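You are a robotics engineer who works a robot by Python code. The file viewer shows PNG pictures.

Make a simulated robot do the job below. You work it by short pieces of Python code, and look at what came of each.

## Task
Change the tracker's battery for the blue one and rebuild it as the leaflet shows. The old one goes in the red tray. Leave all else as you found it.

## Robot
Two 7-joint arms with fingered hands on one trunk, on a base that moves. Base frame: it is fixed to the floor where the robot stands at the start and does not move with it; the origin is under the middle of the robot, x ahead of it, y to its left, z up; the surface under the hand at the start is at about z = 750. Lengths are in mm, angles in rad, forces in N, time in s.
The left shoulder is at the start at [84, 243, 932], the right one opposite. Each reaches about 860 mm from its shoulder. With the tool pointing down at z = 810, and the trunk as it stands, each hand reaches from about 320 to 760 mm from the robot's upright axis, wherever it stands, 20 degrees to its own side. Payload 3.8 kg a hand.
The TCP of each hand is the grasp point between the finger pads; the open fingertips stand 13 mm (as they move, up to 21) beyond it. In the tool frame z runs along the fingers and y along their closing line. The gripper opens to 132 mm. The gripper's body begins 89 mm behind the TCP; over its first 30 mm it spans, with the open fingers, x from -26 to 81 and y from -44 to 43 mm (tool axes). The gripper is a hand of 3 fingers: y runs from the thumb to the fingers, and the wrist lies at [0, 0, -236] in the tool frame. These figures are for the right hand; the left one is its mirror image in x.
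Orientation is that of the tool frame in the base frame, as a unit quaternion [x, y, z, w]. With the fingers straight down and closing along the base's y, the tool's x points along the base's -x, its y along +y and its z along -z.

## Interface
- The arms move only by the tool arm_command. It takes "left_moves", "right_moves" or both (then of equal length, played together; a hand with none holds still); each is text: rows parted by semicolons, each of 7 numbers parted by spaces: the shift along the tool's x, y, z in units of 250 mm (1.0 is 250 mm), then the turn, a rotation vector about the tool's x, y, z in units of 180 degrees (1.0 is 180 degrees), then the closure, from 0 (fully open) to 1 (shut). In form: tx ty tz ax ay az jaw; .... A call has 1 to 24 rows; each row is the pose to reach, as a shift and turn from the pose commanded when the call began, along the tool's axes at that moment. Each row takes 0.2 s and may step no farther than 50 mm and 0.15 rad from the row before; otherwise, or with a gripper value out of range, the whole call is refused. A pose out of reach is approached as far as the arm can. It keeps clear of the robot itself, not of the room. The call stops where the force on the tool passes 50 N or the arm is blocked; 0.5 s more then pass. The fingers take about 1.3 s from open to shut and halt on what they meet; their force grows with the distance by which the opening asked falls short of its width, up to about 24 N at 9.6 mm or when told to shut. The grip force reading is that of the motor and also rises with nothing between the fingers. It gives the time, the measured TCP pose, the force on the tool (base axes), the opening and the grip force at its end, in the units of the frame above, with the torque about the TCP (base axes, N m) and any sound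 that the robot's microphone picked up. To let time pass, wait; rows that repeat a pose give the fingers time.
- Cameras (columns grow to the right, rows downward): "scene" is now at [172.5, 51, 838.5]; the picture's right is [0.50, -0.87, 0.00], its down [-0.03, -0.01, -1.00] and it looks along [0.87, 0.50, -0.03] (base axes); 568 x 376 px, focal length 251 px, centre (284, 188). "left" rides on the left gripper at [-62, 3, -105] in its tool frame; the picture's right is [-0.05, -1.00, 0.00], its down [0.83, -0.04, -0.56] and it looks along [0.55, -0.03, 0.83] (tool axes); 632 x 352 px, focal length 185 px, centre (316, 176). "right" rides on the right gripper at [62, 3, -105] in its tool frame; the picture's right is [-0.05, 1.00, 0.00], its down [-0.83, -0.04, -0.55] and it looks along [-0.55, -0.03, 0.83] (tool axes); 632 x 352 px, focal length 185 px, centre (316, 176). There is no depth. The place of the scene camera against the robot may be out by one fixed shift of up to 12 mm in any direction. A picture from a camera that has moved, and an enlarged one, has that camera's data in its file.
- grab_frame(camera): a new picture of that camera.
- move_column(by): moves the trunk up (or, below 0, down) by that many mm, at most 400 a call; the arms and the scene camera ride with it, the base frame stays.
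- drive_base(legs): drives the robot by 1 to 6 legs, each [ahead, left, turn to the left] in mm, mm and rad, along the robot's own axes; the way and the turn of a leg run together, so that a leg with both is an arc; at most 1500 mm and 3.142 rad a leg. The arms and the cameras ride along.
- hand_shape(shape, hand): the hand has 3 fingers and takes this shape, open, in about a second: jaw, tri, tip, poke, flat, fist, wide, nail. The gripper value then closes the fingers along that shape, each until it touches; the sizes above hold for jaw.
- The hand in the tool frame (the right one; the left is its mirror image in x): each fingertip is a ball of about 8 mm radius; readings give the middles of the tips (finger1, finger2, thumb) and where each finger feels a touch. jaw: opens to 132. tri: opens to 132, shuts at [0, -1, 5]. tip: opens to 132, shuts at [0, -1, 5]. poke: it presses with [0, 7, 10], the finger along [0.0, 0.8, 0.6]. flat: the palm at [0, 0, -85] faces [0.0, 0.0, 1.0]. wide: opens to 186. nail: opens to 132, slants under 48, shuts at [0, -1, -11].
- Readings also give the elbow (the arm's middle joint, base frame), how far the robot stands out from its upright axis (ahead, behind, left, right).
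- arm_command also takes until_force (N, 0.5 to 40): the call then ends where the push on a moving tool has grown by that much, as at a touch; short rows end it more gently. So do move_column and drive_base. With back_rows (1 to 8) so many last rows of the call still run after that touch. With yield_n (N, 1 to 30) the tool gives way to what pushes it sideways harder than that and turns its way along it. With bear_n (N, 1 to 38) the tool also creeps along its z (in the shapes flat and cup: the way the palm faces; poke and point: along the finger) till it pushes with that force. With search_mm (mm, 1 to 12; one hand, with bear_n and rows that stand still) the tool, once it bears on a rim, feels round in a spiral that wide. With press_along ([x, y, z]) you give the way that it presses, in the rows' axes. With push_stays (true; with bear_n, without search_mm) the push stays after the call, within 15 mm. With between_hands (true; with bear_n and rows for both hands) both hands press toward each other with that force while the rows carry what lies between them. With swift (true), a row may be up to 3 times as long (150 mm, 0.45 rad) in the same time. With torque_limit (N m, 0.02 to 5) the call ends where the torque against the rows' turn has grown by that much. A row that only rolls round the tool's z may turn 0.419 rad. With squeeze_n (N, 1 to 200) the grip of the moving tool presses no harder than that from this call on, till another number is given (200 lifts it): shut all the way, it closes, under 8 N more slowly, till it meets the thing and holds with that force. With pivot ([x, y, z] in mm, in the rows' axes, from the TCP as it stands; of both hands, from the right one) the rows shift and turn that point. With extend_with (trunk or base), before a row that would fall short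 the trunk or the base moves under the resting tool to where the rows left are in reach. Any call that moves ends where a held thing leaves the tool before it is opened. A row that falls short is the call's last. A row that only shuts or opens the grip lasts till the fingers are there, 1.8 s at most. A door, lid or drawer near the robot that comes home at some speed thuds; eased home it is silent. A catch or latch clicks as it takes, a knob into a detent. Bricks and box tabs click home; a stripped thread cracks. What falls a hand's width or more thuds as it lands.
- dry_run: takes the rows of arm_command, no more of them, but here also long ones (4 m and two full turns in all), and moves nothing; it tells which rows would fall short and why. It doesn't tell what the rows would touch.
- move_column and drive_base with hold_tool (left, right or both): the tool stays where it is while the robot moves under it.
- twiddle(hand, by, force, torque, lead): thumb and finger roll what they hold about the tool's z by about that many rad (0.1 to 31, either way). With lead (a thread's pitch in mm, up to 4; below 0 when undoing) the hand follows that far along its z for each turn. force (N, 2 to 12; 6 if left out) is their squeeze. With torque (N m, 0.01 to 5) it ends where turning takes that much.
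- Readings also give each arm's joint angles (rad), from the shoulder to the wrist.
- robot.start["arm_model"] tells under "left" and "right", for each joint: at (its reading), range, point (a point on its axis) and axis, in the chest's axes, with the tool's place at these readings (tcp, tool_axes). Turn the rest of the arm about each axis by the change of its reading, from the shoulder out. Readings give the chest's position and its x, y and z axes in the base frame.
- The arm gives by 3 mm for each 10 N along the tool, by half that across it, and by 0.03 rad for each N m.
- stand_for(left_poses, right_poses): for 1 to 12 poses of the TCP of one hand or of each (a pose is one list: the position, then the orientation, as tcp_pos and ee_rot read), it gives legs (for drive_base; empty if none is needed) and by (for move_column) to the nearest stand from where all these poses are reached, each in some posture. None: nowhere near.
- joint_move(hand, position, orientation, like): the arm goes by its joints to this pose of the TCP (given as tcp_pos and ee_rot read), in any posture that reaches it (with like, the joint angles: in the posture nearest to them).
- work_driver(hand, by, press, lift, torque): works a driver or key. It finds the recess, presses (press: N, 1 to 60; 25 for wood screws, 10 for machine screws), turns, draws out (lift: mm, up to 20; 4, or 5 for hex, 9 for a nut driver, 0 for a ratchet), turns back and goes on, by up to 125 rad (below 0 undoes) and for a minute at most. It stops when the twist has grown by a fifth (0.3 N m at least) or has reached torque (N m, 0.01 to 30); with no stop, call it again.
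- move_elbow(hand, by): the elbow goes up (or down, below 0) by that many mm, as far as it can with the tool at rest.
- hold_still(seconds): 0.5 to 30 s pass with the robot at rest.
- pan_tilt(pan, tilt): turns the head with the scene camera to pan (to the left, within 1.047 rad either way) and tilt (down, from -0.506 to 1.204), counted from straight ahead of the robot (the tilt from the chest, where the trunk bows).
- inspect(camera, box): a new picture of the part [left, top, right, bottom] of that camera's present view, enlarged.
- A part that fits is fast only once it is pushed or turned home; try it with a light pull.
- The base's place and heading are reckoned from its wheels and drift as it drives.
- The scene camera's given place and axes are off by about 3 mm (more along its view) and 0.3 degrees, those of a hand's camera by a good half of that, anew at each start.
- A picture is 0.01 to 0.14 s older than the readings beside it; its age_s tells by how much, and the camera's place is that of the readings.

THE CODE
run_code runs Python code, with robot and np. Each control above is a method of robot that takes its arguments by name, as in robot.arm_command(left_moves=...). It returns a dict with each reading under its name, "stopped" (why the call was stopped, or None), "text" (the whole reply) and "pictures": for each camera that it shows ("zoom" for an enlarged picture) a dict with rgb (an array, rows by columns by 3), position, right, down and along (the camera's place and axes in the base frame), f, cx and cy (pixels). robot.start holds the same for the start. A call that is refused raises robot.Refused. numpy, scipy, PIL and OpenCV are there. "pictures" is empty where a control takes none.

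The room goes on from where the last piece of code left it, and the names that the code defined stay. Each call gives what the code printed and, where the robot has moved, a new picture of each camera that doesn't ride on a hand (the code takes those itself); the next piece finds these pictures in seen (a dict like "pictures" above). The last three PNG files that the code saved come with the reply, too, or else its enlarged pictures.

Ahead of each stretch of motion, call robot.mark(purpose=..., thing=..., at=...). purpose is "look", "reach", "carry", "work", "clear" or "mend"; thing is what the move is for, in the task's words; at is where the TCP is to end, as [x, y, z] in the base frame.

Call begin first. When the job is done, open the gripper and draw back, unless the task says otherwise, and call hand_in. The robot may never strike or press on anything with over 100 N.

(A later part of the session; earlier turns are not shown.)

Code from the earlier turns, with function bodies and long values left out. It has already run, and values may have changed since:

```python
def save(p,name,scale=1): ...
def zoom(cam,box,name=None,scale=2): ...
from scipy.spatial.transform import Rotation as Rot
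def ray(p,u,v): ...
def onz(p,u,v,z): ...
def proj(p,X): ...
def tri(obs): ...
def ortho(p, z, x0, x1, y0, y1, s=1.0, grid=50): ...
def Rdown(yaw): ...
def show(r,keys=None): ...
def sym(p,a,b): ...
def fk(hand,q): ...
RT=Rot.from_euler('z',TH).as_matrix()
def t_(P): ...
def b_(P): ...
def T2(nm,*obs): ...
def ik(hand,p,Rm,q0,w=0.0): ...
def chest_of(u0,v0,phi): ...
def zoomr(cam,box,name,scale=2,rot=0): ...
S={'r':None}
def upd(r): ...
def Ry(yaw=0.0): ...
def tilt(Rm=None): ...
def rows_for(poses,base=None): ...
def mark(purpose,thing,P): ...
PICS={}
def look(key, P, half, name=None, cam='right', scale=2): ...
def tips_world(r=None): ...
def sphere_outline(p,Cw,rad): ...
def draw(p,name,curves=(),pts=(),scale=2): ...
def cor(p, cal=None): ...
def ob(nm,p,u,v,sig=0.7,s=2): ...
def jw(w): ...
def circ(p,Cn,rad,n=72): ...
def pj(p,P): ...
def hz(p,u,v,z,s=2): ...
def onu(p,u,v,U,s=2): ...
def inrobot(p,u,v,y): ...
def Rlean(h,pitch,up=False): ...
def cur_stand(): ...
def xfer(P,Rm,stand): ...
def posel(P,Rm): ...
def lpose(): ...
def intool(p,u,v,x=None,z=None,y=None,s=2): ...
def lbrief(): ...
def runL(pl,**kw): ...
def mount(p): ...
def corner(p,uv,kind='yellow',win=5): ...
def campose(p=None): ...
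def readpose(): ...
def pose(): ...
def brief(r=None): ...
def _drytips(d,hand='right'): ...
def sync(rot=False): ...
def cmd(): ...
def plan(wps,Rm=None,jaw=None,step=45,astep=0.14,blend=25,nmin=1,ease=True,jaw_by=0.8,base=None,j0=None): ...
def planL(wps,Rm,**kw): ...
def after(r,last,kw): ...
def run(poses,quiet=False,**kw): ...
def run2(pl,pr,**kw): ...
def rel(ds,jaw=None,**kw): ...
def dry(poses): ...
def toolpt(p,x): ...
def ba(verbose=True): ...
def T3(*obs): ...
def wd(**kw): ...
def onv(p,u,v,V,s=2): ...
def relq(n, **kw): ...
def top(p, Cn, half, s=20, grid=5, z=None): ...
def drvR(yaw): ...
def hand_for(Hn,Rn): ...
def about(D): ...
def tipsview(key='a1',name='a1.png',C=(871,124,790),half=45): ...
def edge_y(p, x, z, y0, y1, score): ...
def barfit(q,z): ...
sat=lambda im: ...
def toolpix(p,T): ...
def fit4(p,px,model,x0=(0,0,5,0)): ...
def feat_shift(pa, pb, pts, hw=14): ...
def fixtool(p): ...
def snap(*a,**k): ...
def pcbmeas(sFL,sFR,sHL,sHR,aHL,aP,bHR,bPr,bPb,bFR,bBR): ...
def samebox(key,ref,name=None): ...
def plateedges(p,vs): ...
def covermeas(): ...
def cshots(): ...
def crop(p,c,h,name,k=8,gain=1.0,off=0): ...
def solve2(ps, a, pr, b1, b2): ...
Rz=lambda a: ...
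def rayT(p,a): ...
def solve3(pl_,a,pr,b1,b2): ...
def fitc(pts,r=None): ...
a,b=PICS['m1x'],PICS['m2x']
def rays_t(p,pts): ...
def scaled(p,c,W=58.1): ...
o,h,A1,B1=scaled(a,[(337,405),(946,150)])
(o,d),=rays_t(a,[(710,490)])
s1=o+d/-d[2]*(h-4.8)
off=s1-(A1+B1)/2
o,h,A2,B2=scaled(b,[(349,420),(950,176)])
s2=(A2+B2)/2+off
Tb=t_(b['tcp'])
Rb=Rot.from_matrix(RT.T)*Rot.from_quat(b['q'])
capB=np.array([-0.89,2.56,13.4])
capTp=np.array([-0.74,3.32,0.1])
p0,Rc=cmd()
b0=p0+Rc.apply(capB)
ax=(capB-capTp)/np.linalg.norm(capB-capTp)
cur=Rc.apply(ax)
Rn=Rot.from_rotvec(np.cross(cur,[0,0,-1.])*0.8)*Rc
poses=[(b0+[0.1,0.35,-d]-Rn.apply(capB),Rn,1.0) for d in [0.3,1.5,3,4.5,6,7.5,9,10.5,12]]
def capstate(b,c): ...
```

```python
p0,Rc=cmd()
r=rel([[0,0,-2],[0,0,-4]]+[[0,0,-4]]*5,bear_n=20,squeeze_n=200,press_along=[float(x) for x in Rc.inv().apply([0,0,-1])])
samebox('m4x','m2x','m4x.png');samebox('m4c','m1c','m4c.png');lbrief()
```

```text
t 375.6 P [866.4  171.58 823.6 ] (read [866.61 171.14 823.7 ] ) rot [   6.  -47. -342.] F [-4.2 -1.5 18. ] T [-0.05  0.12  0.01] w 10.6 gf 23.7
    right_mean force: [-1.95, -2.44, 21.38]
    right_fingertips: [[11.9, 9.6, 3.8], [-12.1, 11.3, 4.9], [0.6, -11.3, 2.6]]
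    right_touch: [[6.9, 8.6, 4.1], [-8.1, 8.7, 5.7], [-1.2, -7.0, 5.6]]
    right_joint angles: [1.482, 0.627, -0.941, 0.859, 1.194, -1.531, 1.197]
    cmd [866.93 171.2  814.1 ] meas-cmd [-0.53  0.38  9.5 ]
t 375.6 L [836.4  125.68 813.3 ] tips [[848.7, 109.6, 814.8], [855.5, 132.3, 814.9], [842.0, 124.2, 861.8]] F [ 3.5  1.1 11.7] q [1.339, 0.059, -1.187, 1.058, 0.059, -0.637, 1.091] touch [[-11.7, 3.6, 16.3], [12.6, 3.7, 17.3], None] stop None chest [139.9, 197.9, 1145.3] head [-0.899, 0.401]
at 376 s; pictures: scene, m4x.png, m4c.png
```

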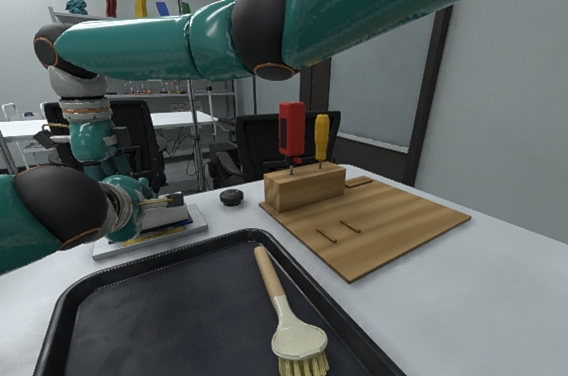

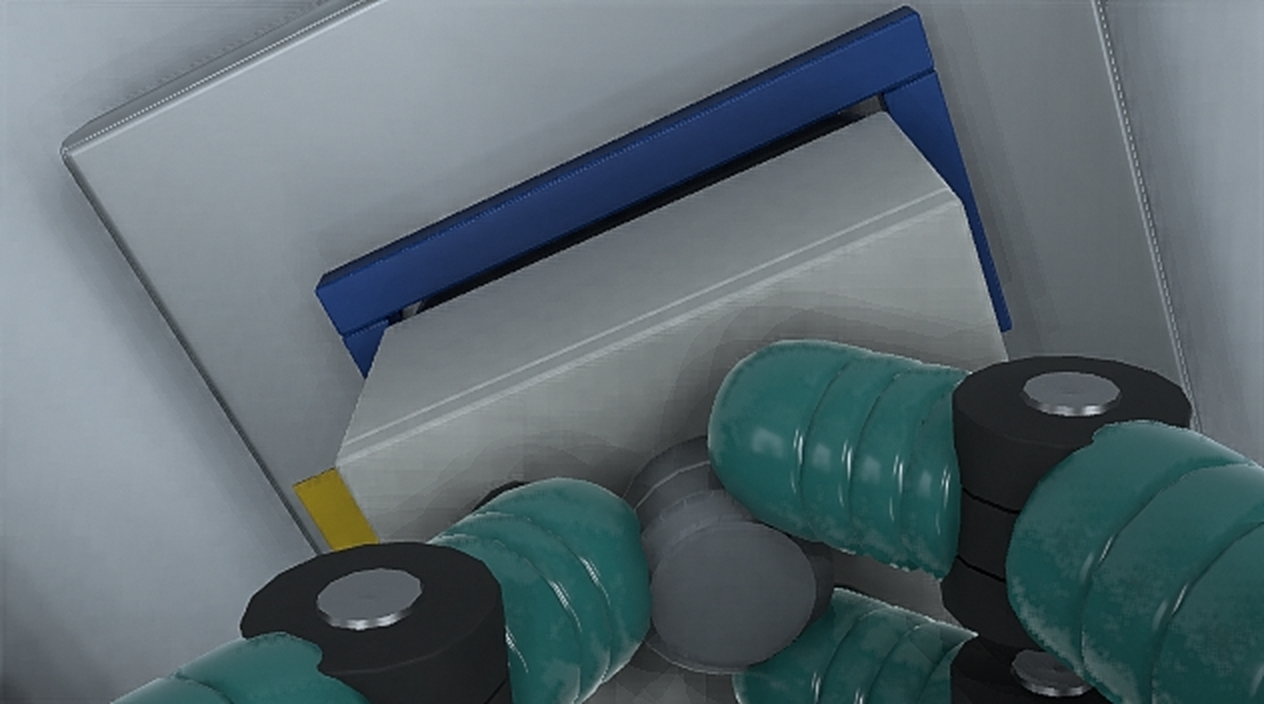

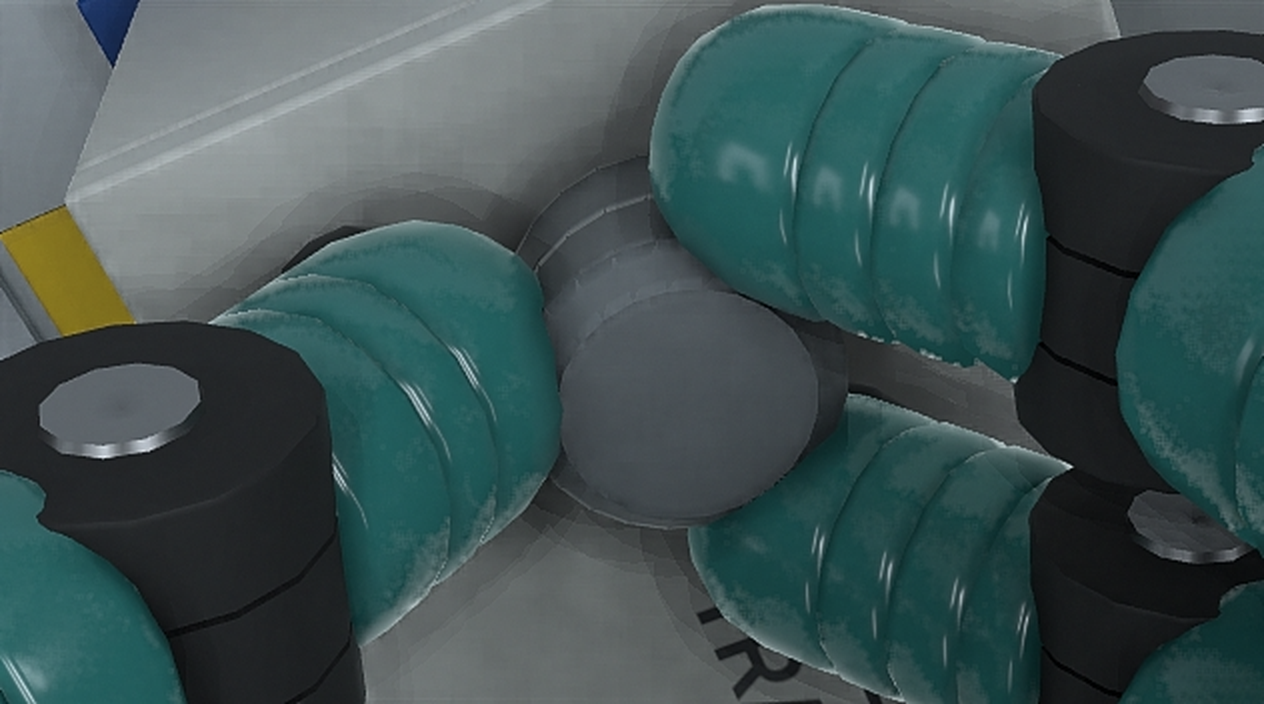

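```python
capstate(PICS['m4x'],[(336,466),(961,203)])
for k,c,top in [('m3x',[(332,454),(949,196)],(724,585)),('m4x',[(336,466),(961,203)],(733,590))]:
    b=PICS[k];o,h,A2,B2=scaled(b,c);s2=(A2+B2)/2+off
    (o,d),=rays_t(b,[top]);t=((s2-o)[:2]@d[:2])/(d[:2]@d[:2]);q=o+d*t;print(k,'top on the screw axis: above cover',q[2]-A2[2],'miss',(q-s2)[:2])
print([k for k in PICS if PICS[k]['cam']=='right'][:80])
```

```text
cover z 810.78 screw [869.35 170.24 815.58] cap bottom [868.92 170.31 810.2 ] top [869.07 170.21 823.53] gap -0.57
m3x top on the screw axis: above cover 14.857720414942605 miss [ 0.33 -0.08]
m4x top on the screw axis: above cover 13.48403811064793 miss [ 0.43 -0.1 ]
['h0z', 'h0a', 'h0b', 'h0c', 'f0a', 'f0b', 'h1b', 'h2a', 'h2c', 'puckheld', 'c1', 'c2', 'c3', 'capheld', 'capheld2', 's1a', 's1b', 'cappk', 'd0z', 'd1z', 'd2z', 'd3', 'd3z', 'd4z', 'd5z', 'd6z', 'd7z', 'd8a', 'd8b', 'd9z', 'b1r', 'b2r', 'b3r', 'e1z', 'e2z', 'e3z', 'e5z', 'e5L', 'e5f', 'e6z', 'e7z', 'e9z', 'k0a', 'k0b', 'k1a', 'k1b', 'p0a', 'p0b', 'a0', 'm1', 'm3', 'm4', 'p1a', 'p1b', 'n1', 'n2', 'n3', 'n4', 'r1a', 'r1b', 'r1', 'r2', 'r3', 'ob0', 'ob1', 'nb1', 'r4a', 'r4b', 'r4', 'posts0', 'posts0a', 'posts0b', 'pc0a', 'pc0b', 'pc0', 'c0', 'b0r', 'd0r', 'd2r', 'f1r']
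at 376 s; pictures: none, as the robot has not moved
```

```python
mark('work','light pull on the grey cap',cmd()[0]+[0,0,13])
r=rel([[0,0,5],[0,0,10],[0,0,12.6],[0,0,12.6],[0,0,12.6],[0,0,12.6]])
samebox('m5x','m2x','m5x.png');
```

```text
t 377.2 P [866.4  170.82 826.99] (read [866.25 171.06 827.1 ] ) rot [   3.  -48. -342.] F [1.2 2.1 0.1] T [ 0.04 -0.03  0.01] w 9.5 gf 24.0
    right_mean force: [0.41, 2.59, -0.2]
    right_fingertips: [[11.9, 9.6, 3.8], [-11.3, 12.6, 4.6], [-0.2, -11.1, 3.3]]
    right_touch: [[6.5, 7.2, 4.1], [-7.1, 9.0, 5.0], [0.5, -4.8, 3.0]]
    right_joint angles: [1.477, 0.641, -0.937, 0.894, 1.192, -1.541, 1.215]
    cmd [866.93 171.2  826.7 ] meas-cmd [-0.53 -0.38  0.29]
at 377 s; pictures: scene, m5x.png
```

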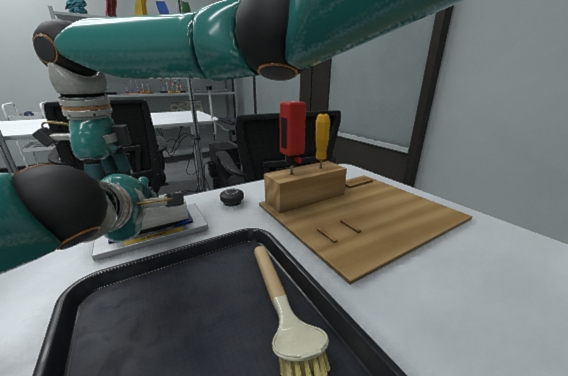

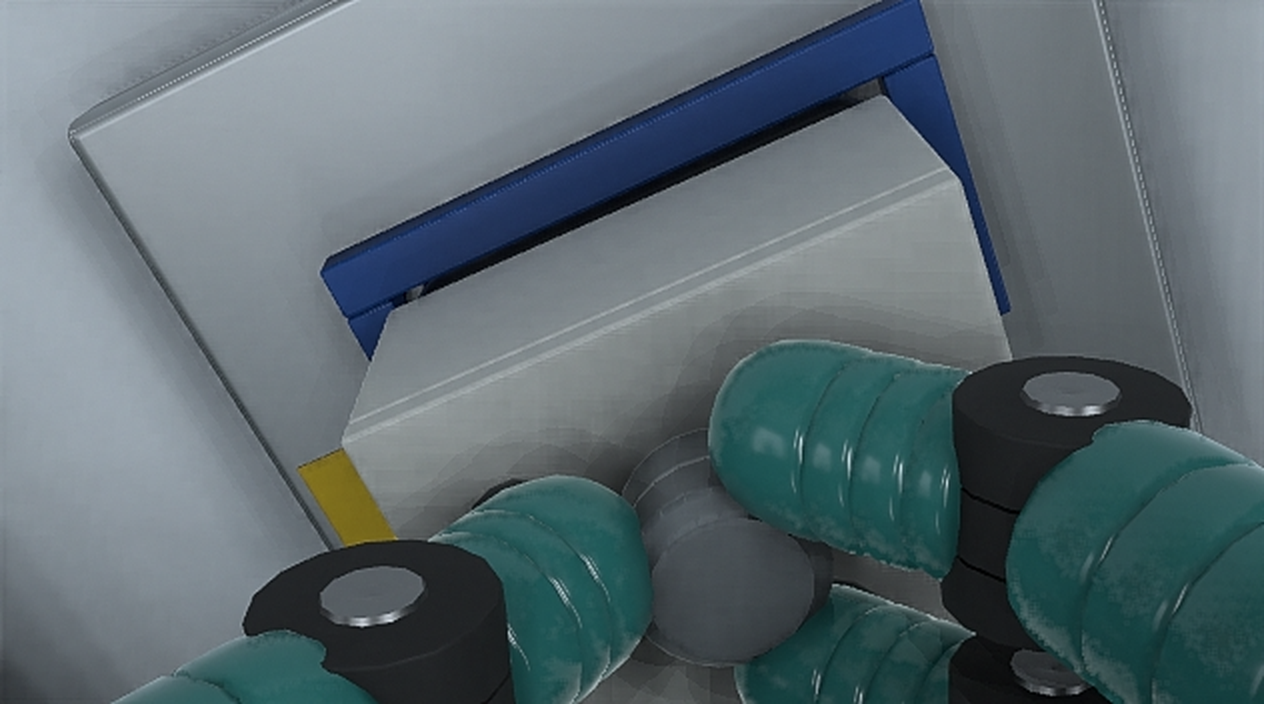

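```python
p0,Rc=cmd();capC=p0+Rc.apply(capB);print(capC)
mark('mend','grey cap, to press it from above',p0+[16,-6,15])
run([(p0+[0,0.3,-2.5],Rc,1.0),(p0+[0,0.3,-2.5],Rc,jw(16))],quiet=True);brief()
Rcap=Ry(-0.34);th=np.array(S['r']['right_fingertips'][2]);print(th)
Pp=np.array([870.4,169.9,823.4+9+4])-Rcap.apply([0,th[1],4.2]);print(Pp)
p0,Rc=cmd()
run(plan([p0+[0,0,17],Pp],Rcap,nmin=5,blend=6))
samebox('m6x','m2x','m6x.png');samebox('m6c','m1c','m6c.png');
```

```text
[869.66 169.42 813.42]
t 378.5 P [867.33 171.02 824.31] (read [867.54 170.78 824.5 ] ) rot [   4.  -48. -343.] F [ 0.5 -0.1  2.5] T [ 0.02 -0.02  0.01] w 14.2 gf 0.0
    right_fingertips: [[12.8, 12.8, 4.3], [-11.1, 15.3, 5.3], [-0.5, -13.4, 2.7]]
    right_touch: [[5.7, 9.1, 4.5], [-7.9, 9.9, 5.6], [-4.1, -12.9, 10.3]]
    right_joint angles: [1.48, 0.634, -0.937, 0.878, 1.19, -1.538, 1.208]
[ -0.5 -13.4   2.7]
[883.03 165.43 840.6 ]
t 379.8 P [883.02 166.75 840.64] (read [882.68 166.99 841.2 ] ) rot [   4.   -2. -344.] F [-0.1  0.4  0.7] T [-0.03 -0.03  0.03] w 14.1 gf 0.1
    right_fingertips: [[11.5, 14.3, 5.5], [-11.6, 15.6, 5.7], [0.0, -15.2, 3.2]]
    right_touch: [[5.7, 9.6, 4.3], -, [-0.6, -5.5, 4.3]]
    right_joint angles: [1.552, 0.583, -0.92, 0.667, 1.22, -1.56, 1.07]
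    cmd [883.03 165.43 840.6 ] meas-cmd [-0.01  1.32  0.04]
at 380 s; pictures: scene, m6x.png, m6c.png
```

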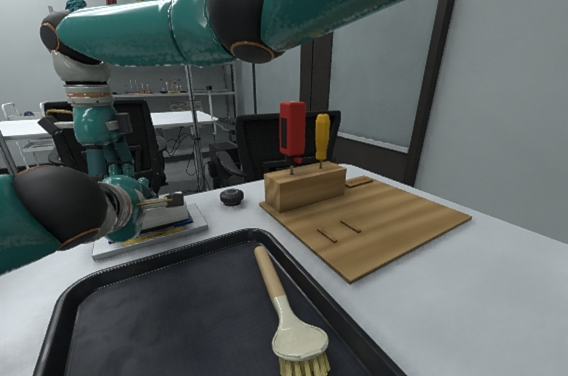

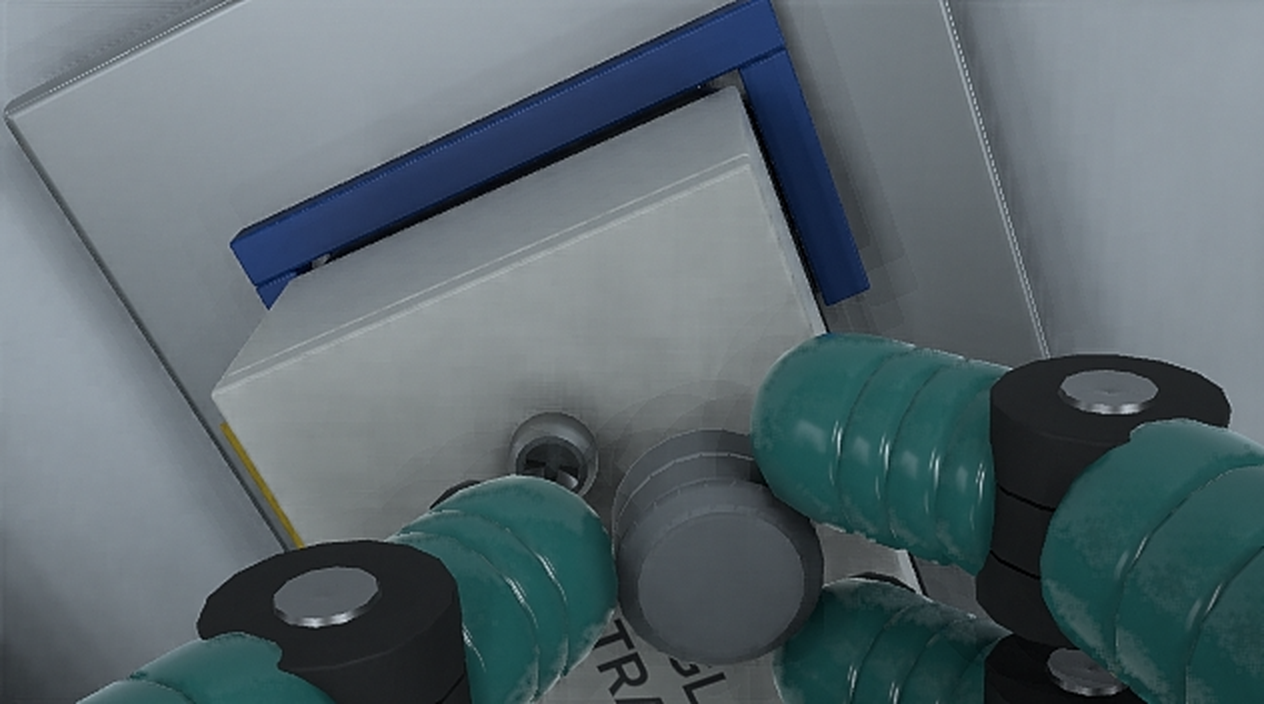

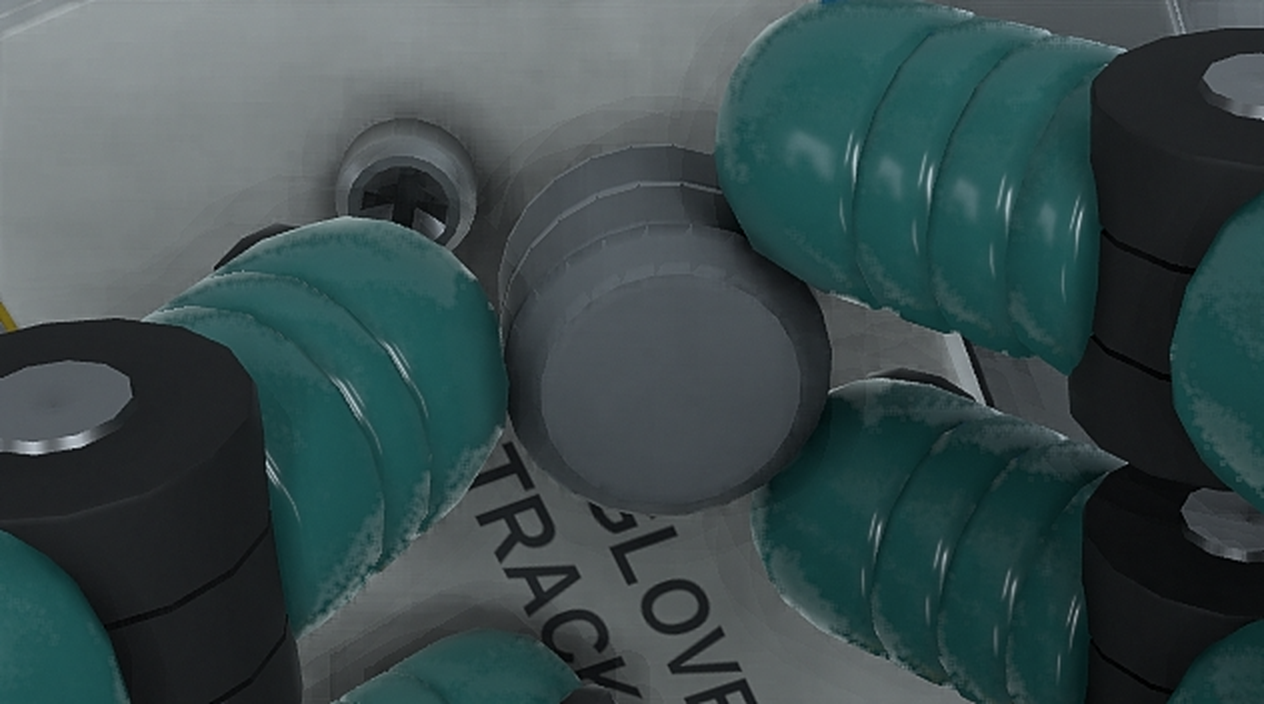

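```python
p0,Rc=cmd()
mark('mend','grey cap back onto the left screw',[868.5,171.3,824.5])
run([(p0,Rc,1.0)],squeeze_n=12)
samebox('m7x','m2x','m7x.png');samebox('m7c','m1c','m7c.png');
```

```text
t 380.9 P [883.03 166.16 840.1 ] (read [882.7  166.77 840.7 ] ) rot [   3.   -3. -343.] F [ 0.6 -0.3 -0.8] T [-0.02  0.01  0.01] w 10.2 gf 12.2
    right_mean force: [-0.19, 0.17, -0.13]
    right_fingertips: [[11.8, 10.7, 4.2], [-11.8, 11.7, 4.6], [0.2, -12.5, 3.3]]
    right_touch: [[7.6, 7.1, 4.8], [-7.7, 7.8, 4.7], [-0.4, -7.2, 3.6]]
    right_joint angles: [1.552, 0.585, -0.92, 0.672, 1.22, -1.56, 1.073]
    cmd [883.03 165.43 840.6 ] meas-cmd [-0.    0.73 -0.5 ]
at 381 s; pictures: scene, m7x.png, m7c.png
```

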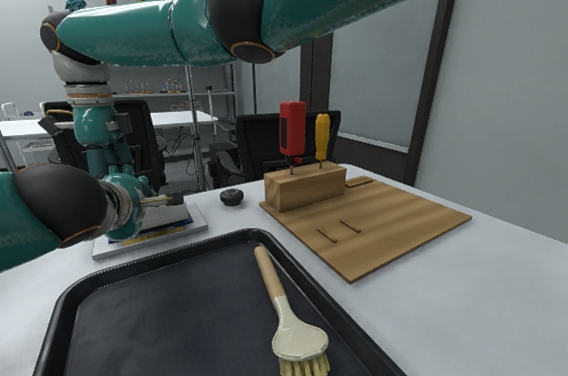

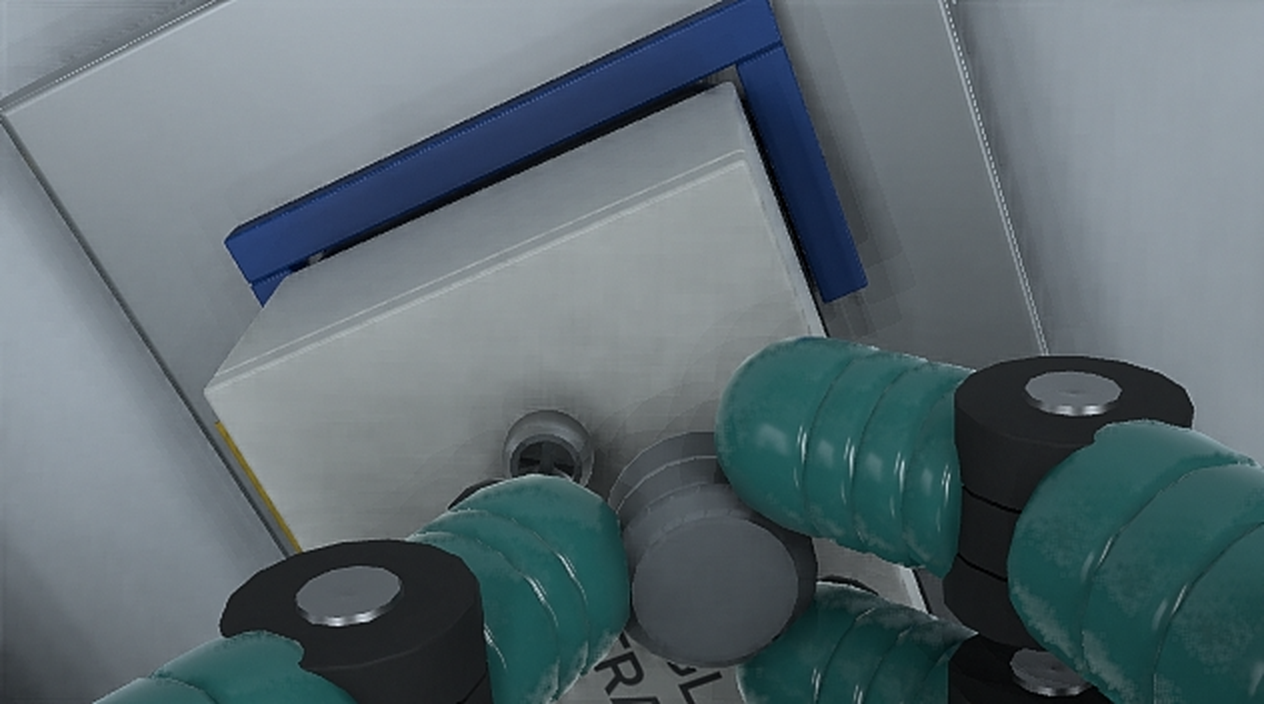

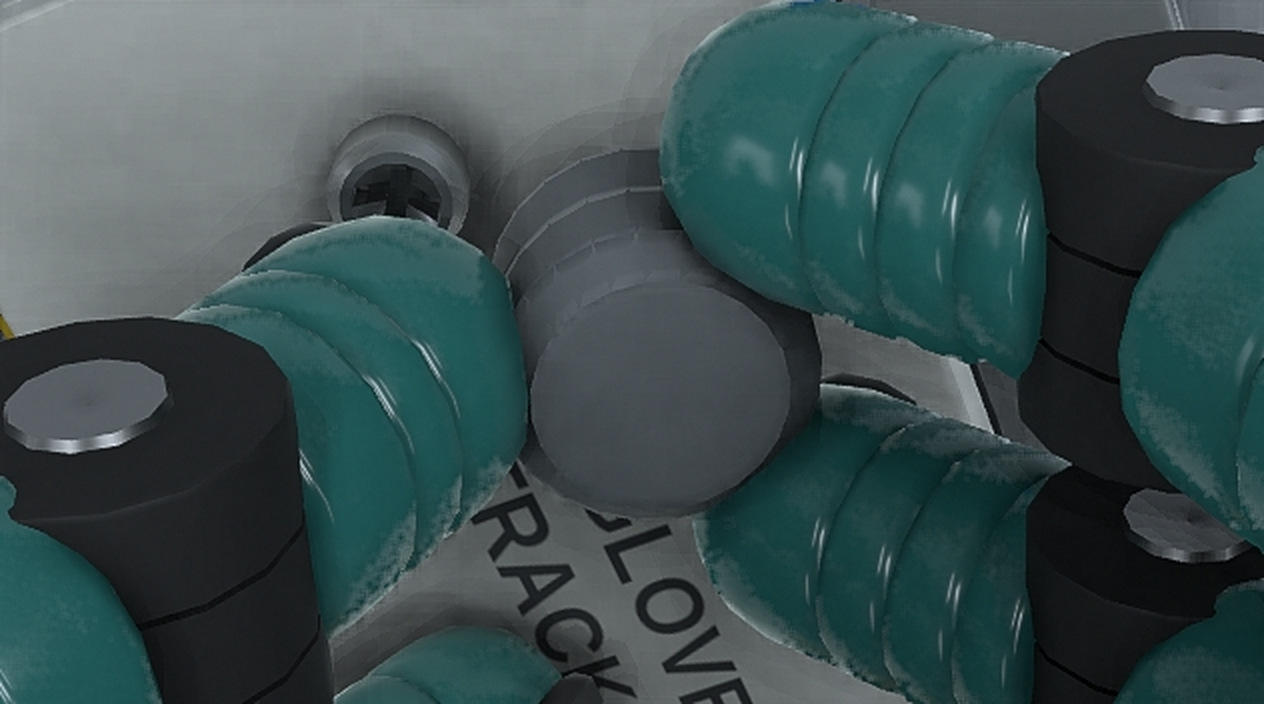

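```python
capB=np.array([-1.15,1.9,13.4]);capTp=np.array([-1.0,2.55,0.1])
b=PICS['m7x'];o,h,A2,B2=scaled(b,[(204,392),(745,160)]);s2=(A2+B2)/2+off
Tb=t_(b['tcp']);Rb=Rot.from_matrix(RT.T)*Rot.from_quat(b['q']);d=s2-(Tb+Rb.apply(capB));print(s2,d)
(o_,d_),=rays_t(b,[(547,462)]);print('screw direct',o_+d_/-d_[2]*(h-4.8))
p0,Rc=cmd();b0=p0+Rc.apply(capB)+[d[0],d[1]+0.3,d[2]+2.0]
ax=(capB-capTp)/np.linalg.norm(capB-capTp);Rn=Rot.from_rotvec(np.cross(Rc.apply(ax),[0,0,-1.])*0.4)*Rc
Pf=b0-Rn.apply(capB)
run(plan([Pf+[0,0,5],Pf],Rn,nmin=4,blend=4))
samebox('m8x','m2x','m8x.png');
```

```text
[870.11 169.78 814.05] [-14.68   5.91 -12.05]
screw direct [870.73 170.09 814.05]
t 382.1 P [868.31 172.94 830.46] (read [868.1  172.82 831.  ] ) rot [  -2.  -23. -342.] F [-0.8 -0.4 -0.9] T [-0.02 -0.   -0.01] w 9.7 gf 12.2
    right_fingertips: [[11.5, 10.2, 4.5], [-11.8, 11.7, 4.6], [0.2, -12.5, 3.3]]
    right_touch: [[6.6, 6.8, 5.6], [-8.0, 7.6, 4.8], [-1.2, -7.1, 4.2]]
    right_joint angles: [1.503, 0.611, -0.923, 0.817, 1.197, -1.56, 1.171]
    cmd [868.08 171.67 830.51] meas-cmd [ 0.22  1.27 -0.05]
at 382 s; pictures: scene, m8x.png
```

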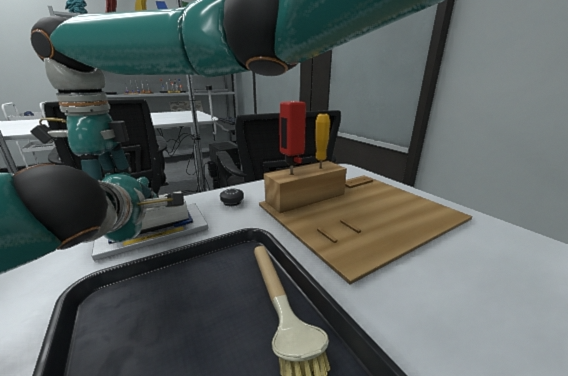

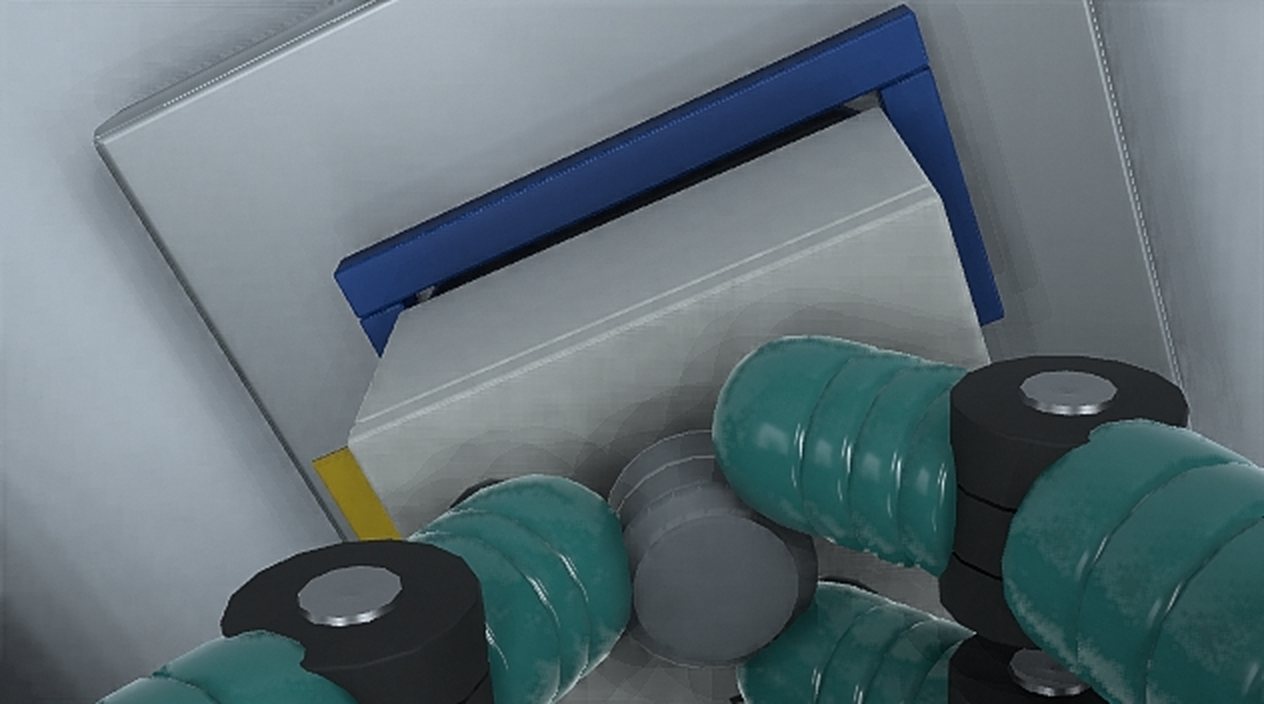

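```python
capstate(PICS['m8x'],[(349,441),(942,198)])
```

```text
cover z 809.76 screw [870.65 170.14 814.56] cap bottom [870.2  171.24 816.56] top [870.59 171.26 829.87] gap 6.81
at 382 s; pictures: none, as the robot has not moved
```

```python
r=rel([[0.35,-0.7,-d] for d in [0.3,1.5,3,4.5,6,7.5,9]],until_force=5)
samebox('m9x','m2x','m9x.png');
```

```text
t 384.3 P [868.16 171.82 824.93] (read [867.86 172.48 825.2 ] ) rot [  -3.  -23. -339.] F [-0.5 -0.2  2.8] T [-0.01 -0.01  0.  ] w 8.9 gf 12.4
    right_fingertips: [[11.5, 10.2, 4.5], [-11.5, 10.9, 5.7], [-0.5, -13.8, 3.8]]
    right_touch: [[6.8, 6.6, 5.1], [-7.8, 6.4, 4.9], [-1.5, -8.2, 3.7]]
    right_joint angles: [1.494, 0.607, -0.923, 0.81, 1.194, -1.552, 1.164]
    stopped in row 7 (right hand): the force on the tool changed by as much as was asked; the commanded pose now lies on the row's line, as far along as the tool got
    cmd [868.32 171.24 824.83] meas-cmd [-0.17  0.58  0.09]
at 384 s; pictures: scene, m9x.png
```

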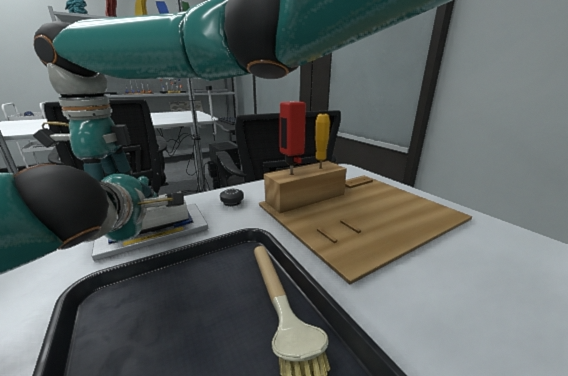

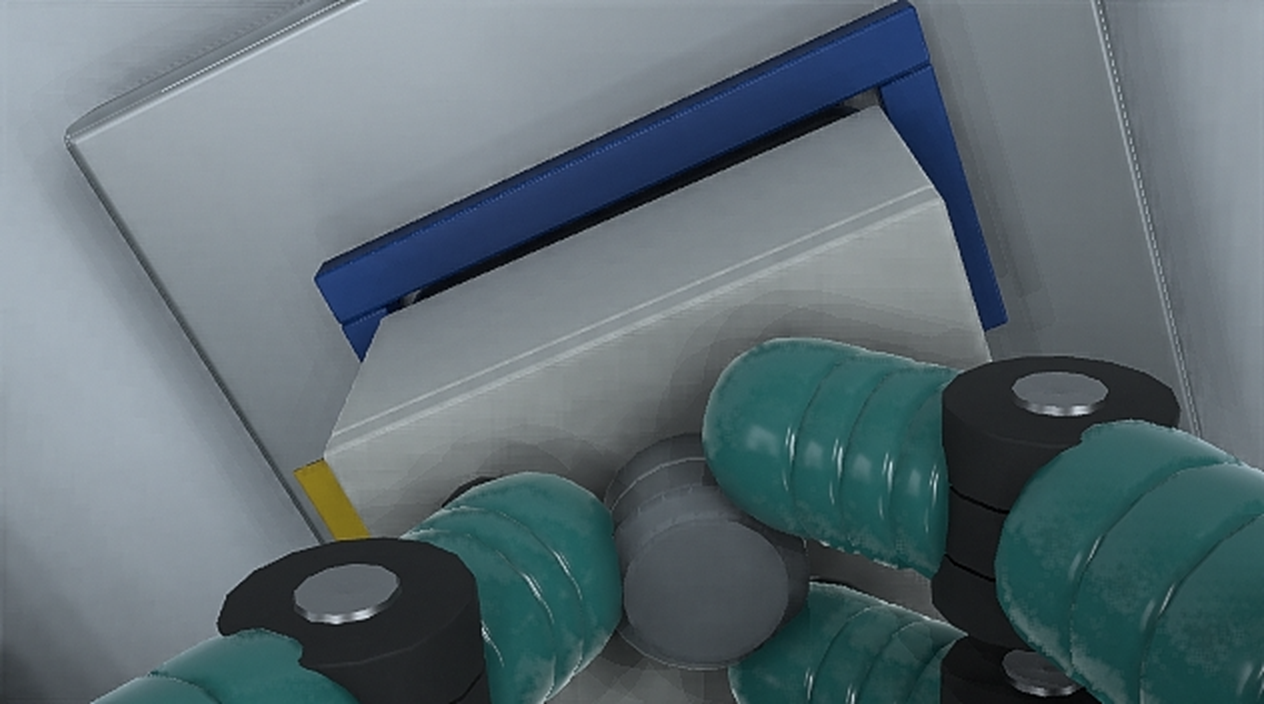

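```python
capstate(PICS['m9x'],[(324,455),(943,201)])
p0,Rc=cmd()
mark('reach','top of the grey cap',[892,162,841])
r=run([(p0+[0,0,0.8],Rc,jw(30))])
tc=r.get('right_touch');print(tc)
if not tc or all(t is None or t[2]>9 for t in tc):
    th=np.array(r['right_fingertips'][2]);Pp=np.array([870.5,170.0,823.4+9+4])-Rcap.apply([0,th[1],4.2]);print(Pp)
    p0,Rc=cmd()
    run(plan([p0+[0,0,16],Pp],Rcap,nmin=5,blend=6))
samebox('m10x','m2x','m10x.png');
```

```text
cover z 810.37 screw [869.99 169.89 815.17] cap bottom [870.15 169.37 811.3 ] top [870.53 169.37 824.61] gap 0.93
t 385.8 P [867.96 171.98 824.97] (read [867.79 171.44 825.5 ] ) rot [  -3.  -23. -340.] F [0.2 0.2 0.4] T [ 0.04 -0.   -0.01] w 31.5 gf 0.1
    right_fingertips: [[11.9, 22.1, 5.4], [-11.5, 22.7, 6.6], [0.7, -24.9, 3.6]]
    right_joint angles: [1.494, 0.607, -0.922, 0.813, 1.194, -1.553, 1.168]
    cmd [868.32 171.24 825.63] meas-cmd [-0.37  0.74 -0.67]
None
[893.97 161.7  840.6 ]
t 387.4 P [893.89 161.24 840.52] (read [894.16 162.02 840.8 ] ) rot [  -1.   -3. -341.] F [ 0.2  0.5 -0.4] T [-0.04 -0.01  0.  ] w 31.0 gf 0.0
    right_fingertips: [[11.9, 22.1, 5.4], [-11.5, 22.7, 6.6], [-0.6, -24.0, 4.0]]
    right_joint angles: [1.583, 0.541, -0.909, 0.534, 1.204, -1.541, 0.99]
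    cmd [893.97 161.7  840.6 ] meas-cmd [-0.08 -0.46 -0.08]
at 387 s; pictures: scene, m10x.png
```

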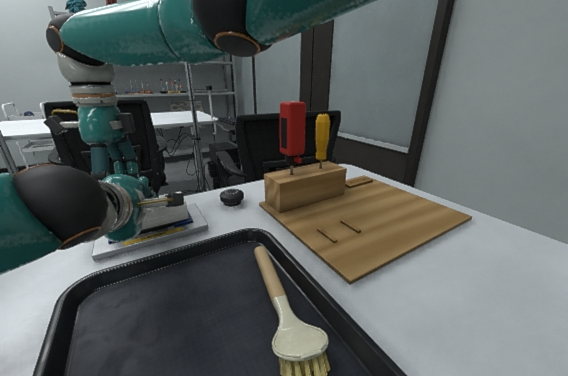

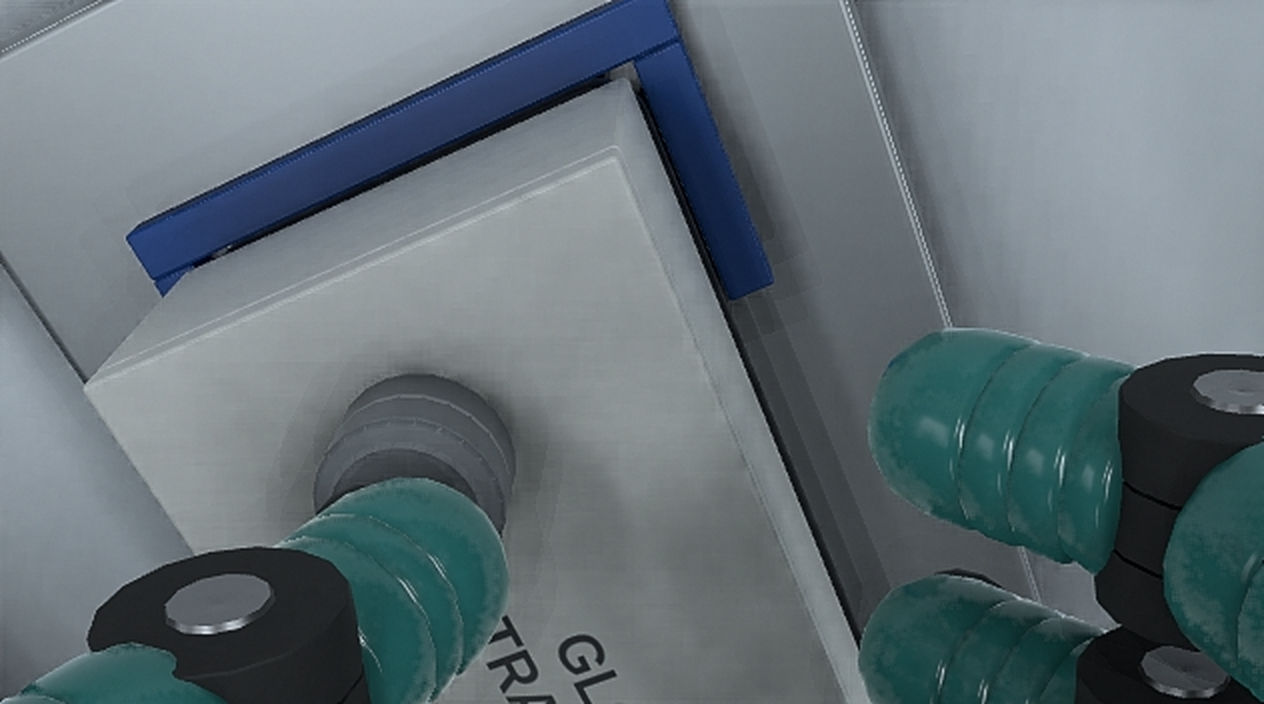

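```python
p0,Rc=cmd()
mark('work','press the grey cap home',p0+[0,0,-6])
r=rel([[0,0,-2.5],[0,0,-5],[0,0,-7]]+[[0,0,-7]]*5,bear_n=20)
samebox('m11x','m2x','m11x.png');lbrief()
```

```text
t 389.5 P [894.24 161.38 836.63] (read [894.27 162.3  836.8 ] ) rot [   6.    6. -340.] F [ 0.1 -1.7 18.5] T [0.13 0.45 0.  ] w 28.7 gf 0.1
    right_mean force: [-0.54, -1.86, 21.84]
    right_fingertips: [[11.9, 22.1, 5.4], [-11.5, 22.7, 6.6], [0.6, -23.3, 4.5]]
    right_touch: [-, -, [-0.5, -25.8, 15.1]]
    right_joint angles: [1.59, 0.524, -0.901, 0.485, 1.204, -1.532, 0.958]
    heard: snap
    cmd [894.16 161.08 827.58] meas-cmd [0.08 0.3  9.05]
t 389.5 L [838.05 124.95 815.  ] tips [[850.0, 109.5, 816.6], [858.1, 131.3, 816.5], [843.0, 123.6, 864.1]] F [ 3.1 -0.1 12.4] q [1.339, 0.059, -1.183, 1.058, 0.061, -0.635, 1.084] touch [[-11.8, 4.2, 16.6], [11.7, 4.1, 17.1], None] stop None chest [140.2, 198.0, 1145.3] head [-0.899, 0.401]
at 390 s; pictures: scene, m11x.png
```

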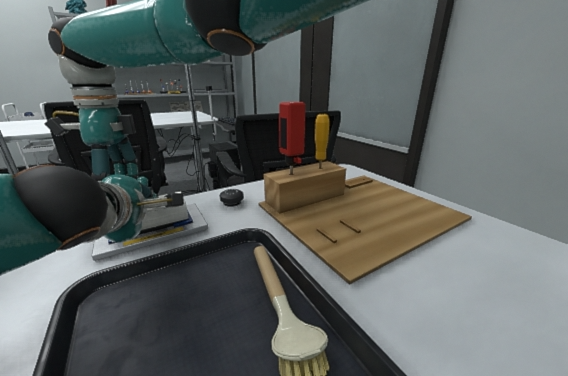

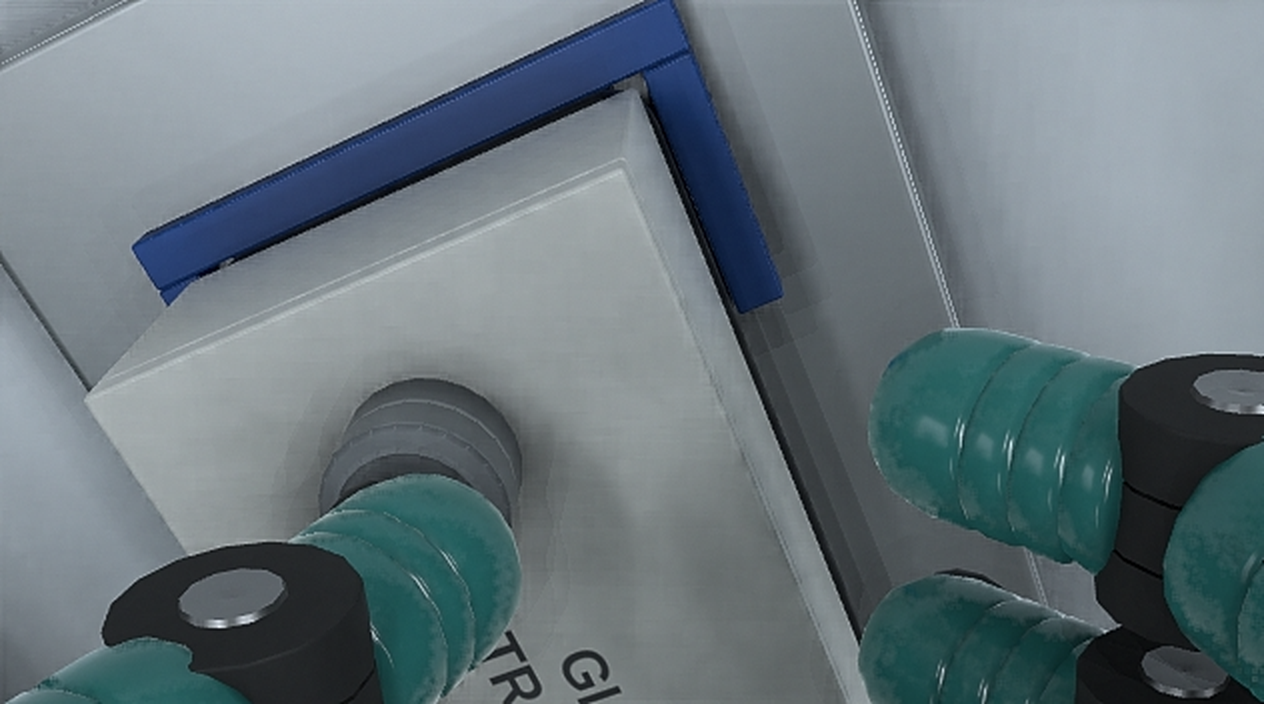

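```python
p0,Rc=cmd();G=np.array([868.4,171.2,825.2])
mark('work','light pull on the grey cap',G)
run(plan([p0+[0,0,15],[G[0],G[1],p0[2]+15],G],Rcap,nmin=7,blend=6),quiet=True);brief()
run([(G,Rcap,1.0)],squeeze_n=10)
samebox('m12x','m2x','m12x.png');
```

```text
t 391.4 P [866.56 172.71 825.27] (read [866.58 172.21 824.6 ] ) rot [   1.   -4. -339.] F [1.2 0.7 0.1] T [-0.01 -0.04  0.01] w 30.0 gf 0.0
    right_fingertips: [[11.9, 22.1, 5.4], [-11.5, 22.7, 6.6], [0.4, -24.1, 4.0]]
    right_joint angles: [1.492, 0.595, -0.892, 0.784, 1.183, -1.567, 1.143]
t 393.1 P [867.14 172.57 825.19] (read [866.67 171.86 825.2 ] ) rot [   0.   -4. -340.] F [-1.  -0.1  1.6] T [-0.03  0.01  0.03] w 8.5 gf 7.6
    right_mean force: [0.11, -0.08, 0.32]
    right_fingertips: [[11.5, 13.8, 5.1], [-11.6, 13.4, 6.2], [0.0, -13.8, 4.3]]
    right_touch: [[7.9, 8.9, 5.0], [-6.9, 9.3, 6.5], [0.2, -6.3, 5.0]]
    right_joint angles: [1.492, 0.595, -0.892, 0.784, 1.183, -1.569, 1.143]
    cmd [868.4 171.2 825.2] meas-cmd [-1.26  1.37 -0.01]
at 393 s; pictures: scene, m12x.png
```

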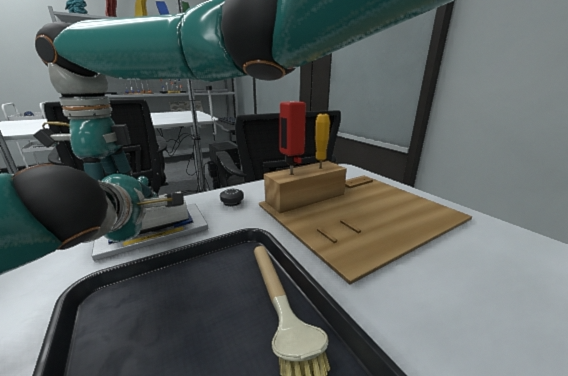

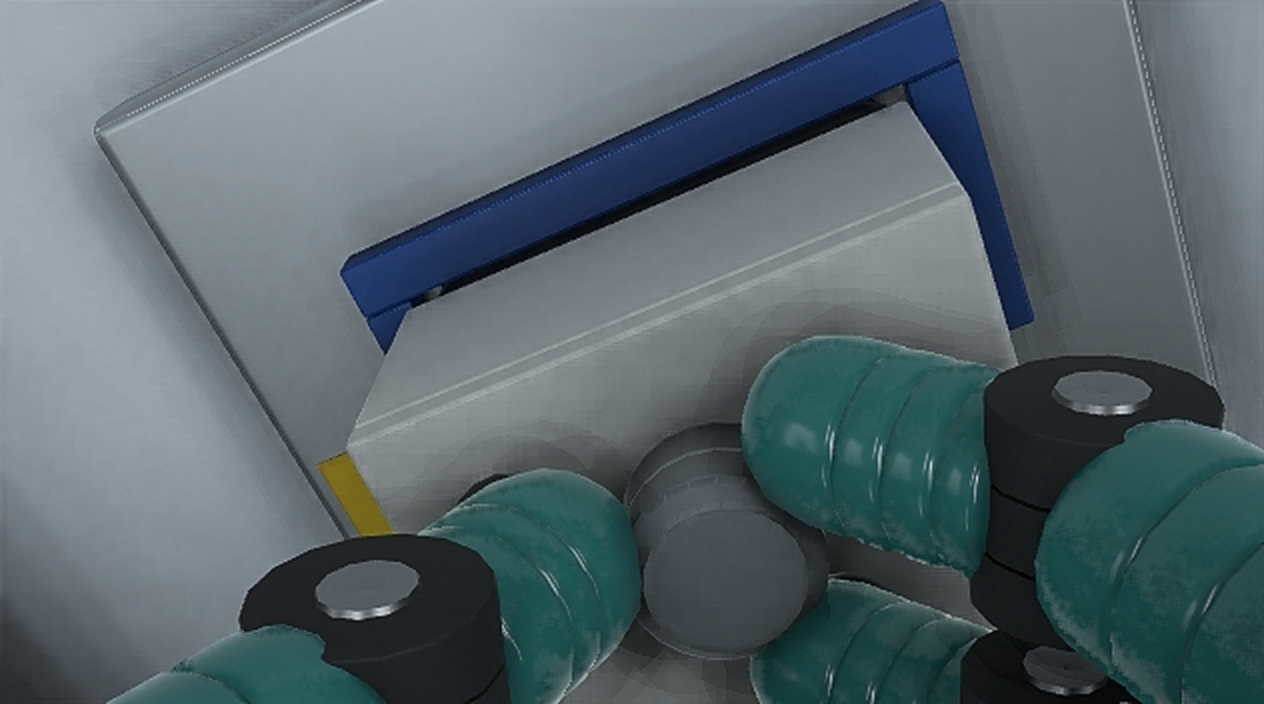

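```python
r=rel([[0,0,0],[0,0,1.6],[0,0,1.6],[0,0,1.6],[0,0,1.6]])
samebox('m13x','m2x','m13x.png');
```

```text
t 394.6 P [866.23 171.91 826.79] (read [866.64 172.09 827.9 ] ) rot [   0.   -3. -339.] F [ 0.2  0.9 -0.7] T [-0.01  0.01  0.01] w 7.4 gf 10.2
    right_mean force: [-0.41, 0.3, -0.18]
    right_fingertips: [[11.5, 12.3, 5.1], [-11.6, 13.4, 6.2], [0.2, -12.2, 4.2]]
    right_touch: [[7.3, 9.2, 4.9], [-7.2, 9.0, 5.1], [0.0, -6.2, 3.9]]
    right_joint angles: [1.492, 0.597, -0.89, 0.787, 1.185, -1.571, 1.143]
    heard: pop
    cmd [868.4 171.2 826.8] meas-cmd [-2.17  0.71 -0.01]
at 395 s; pictures: scene, m13x.png
```

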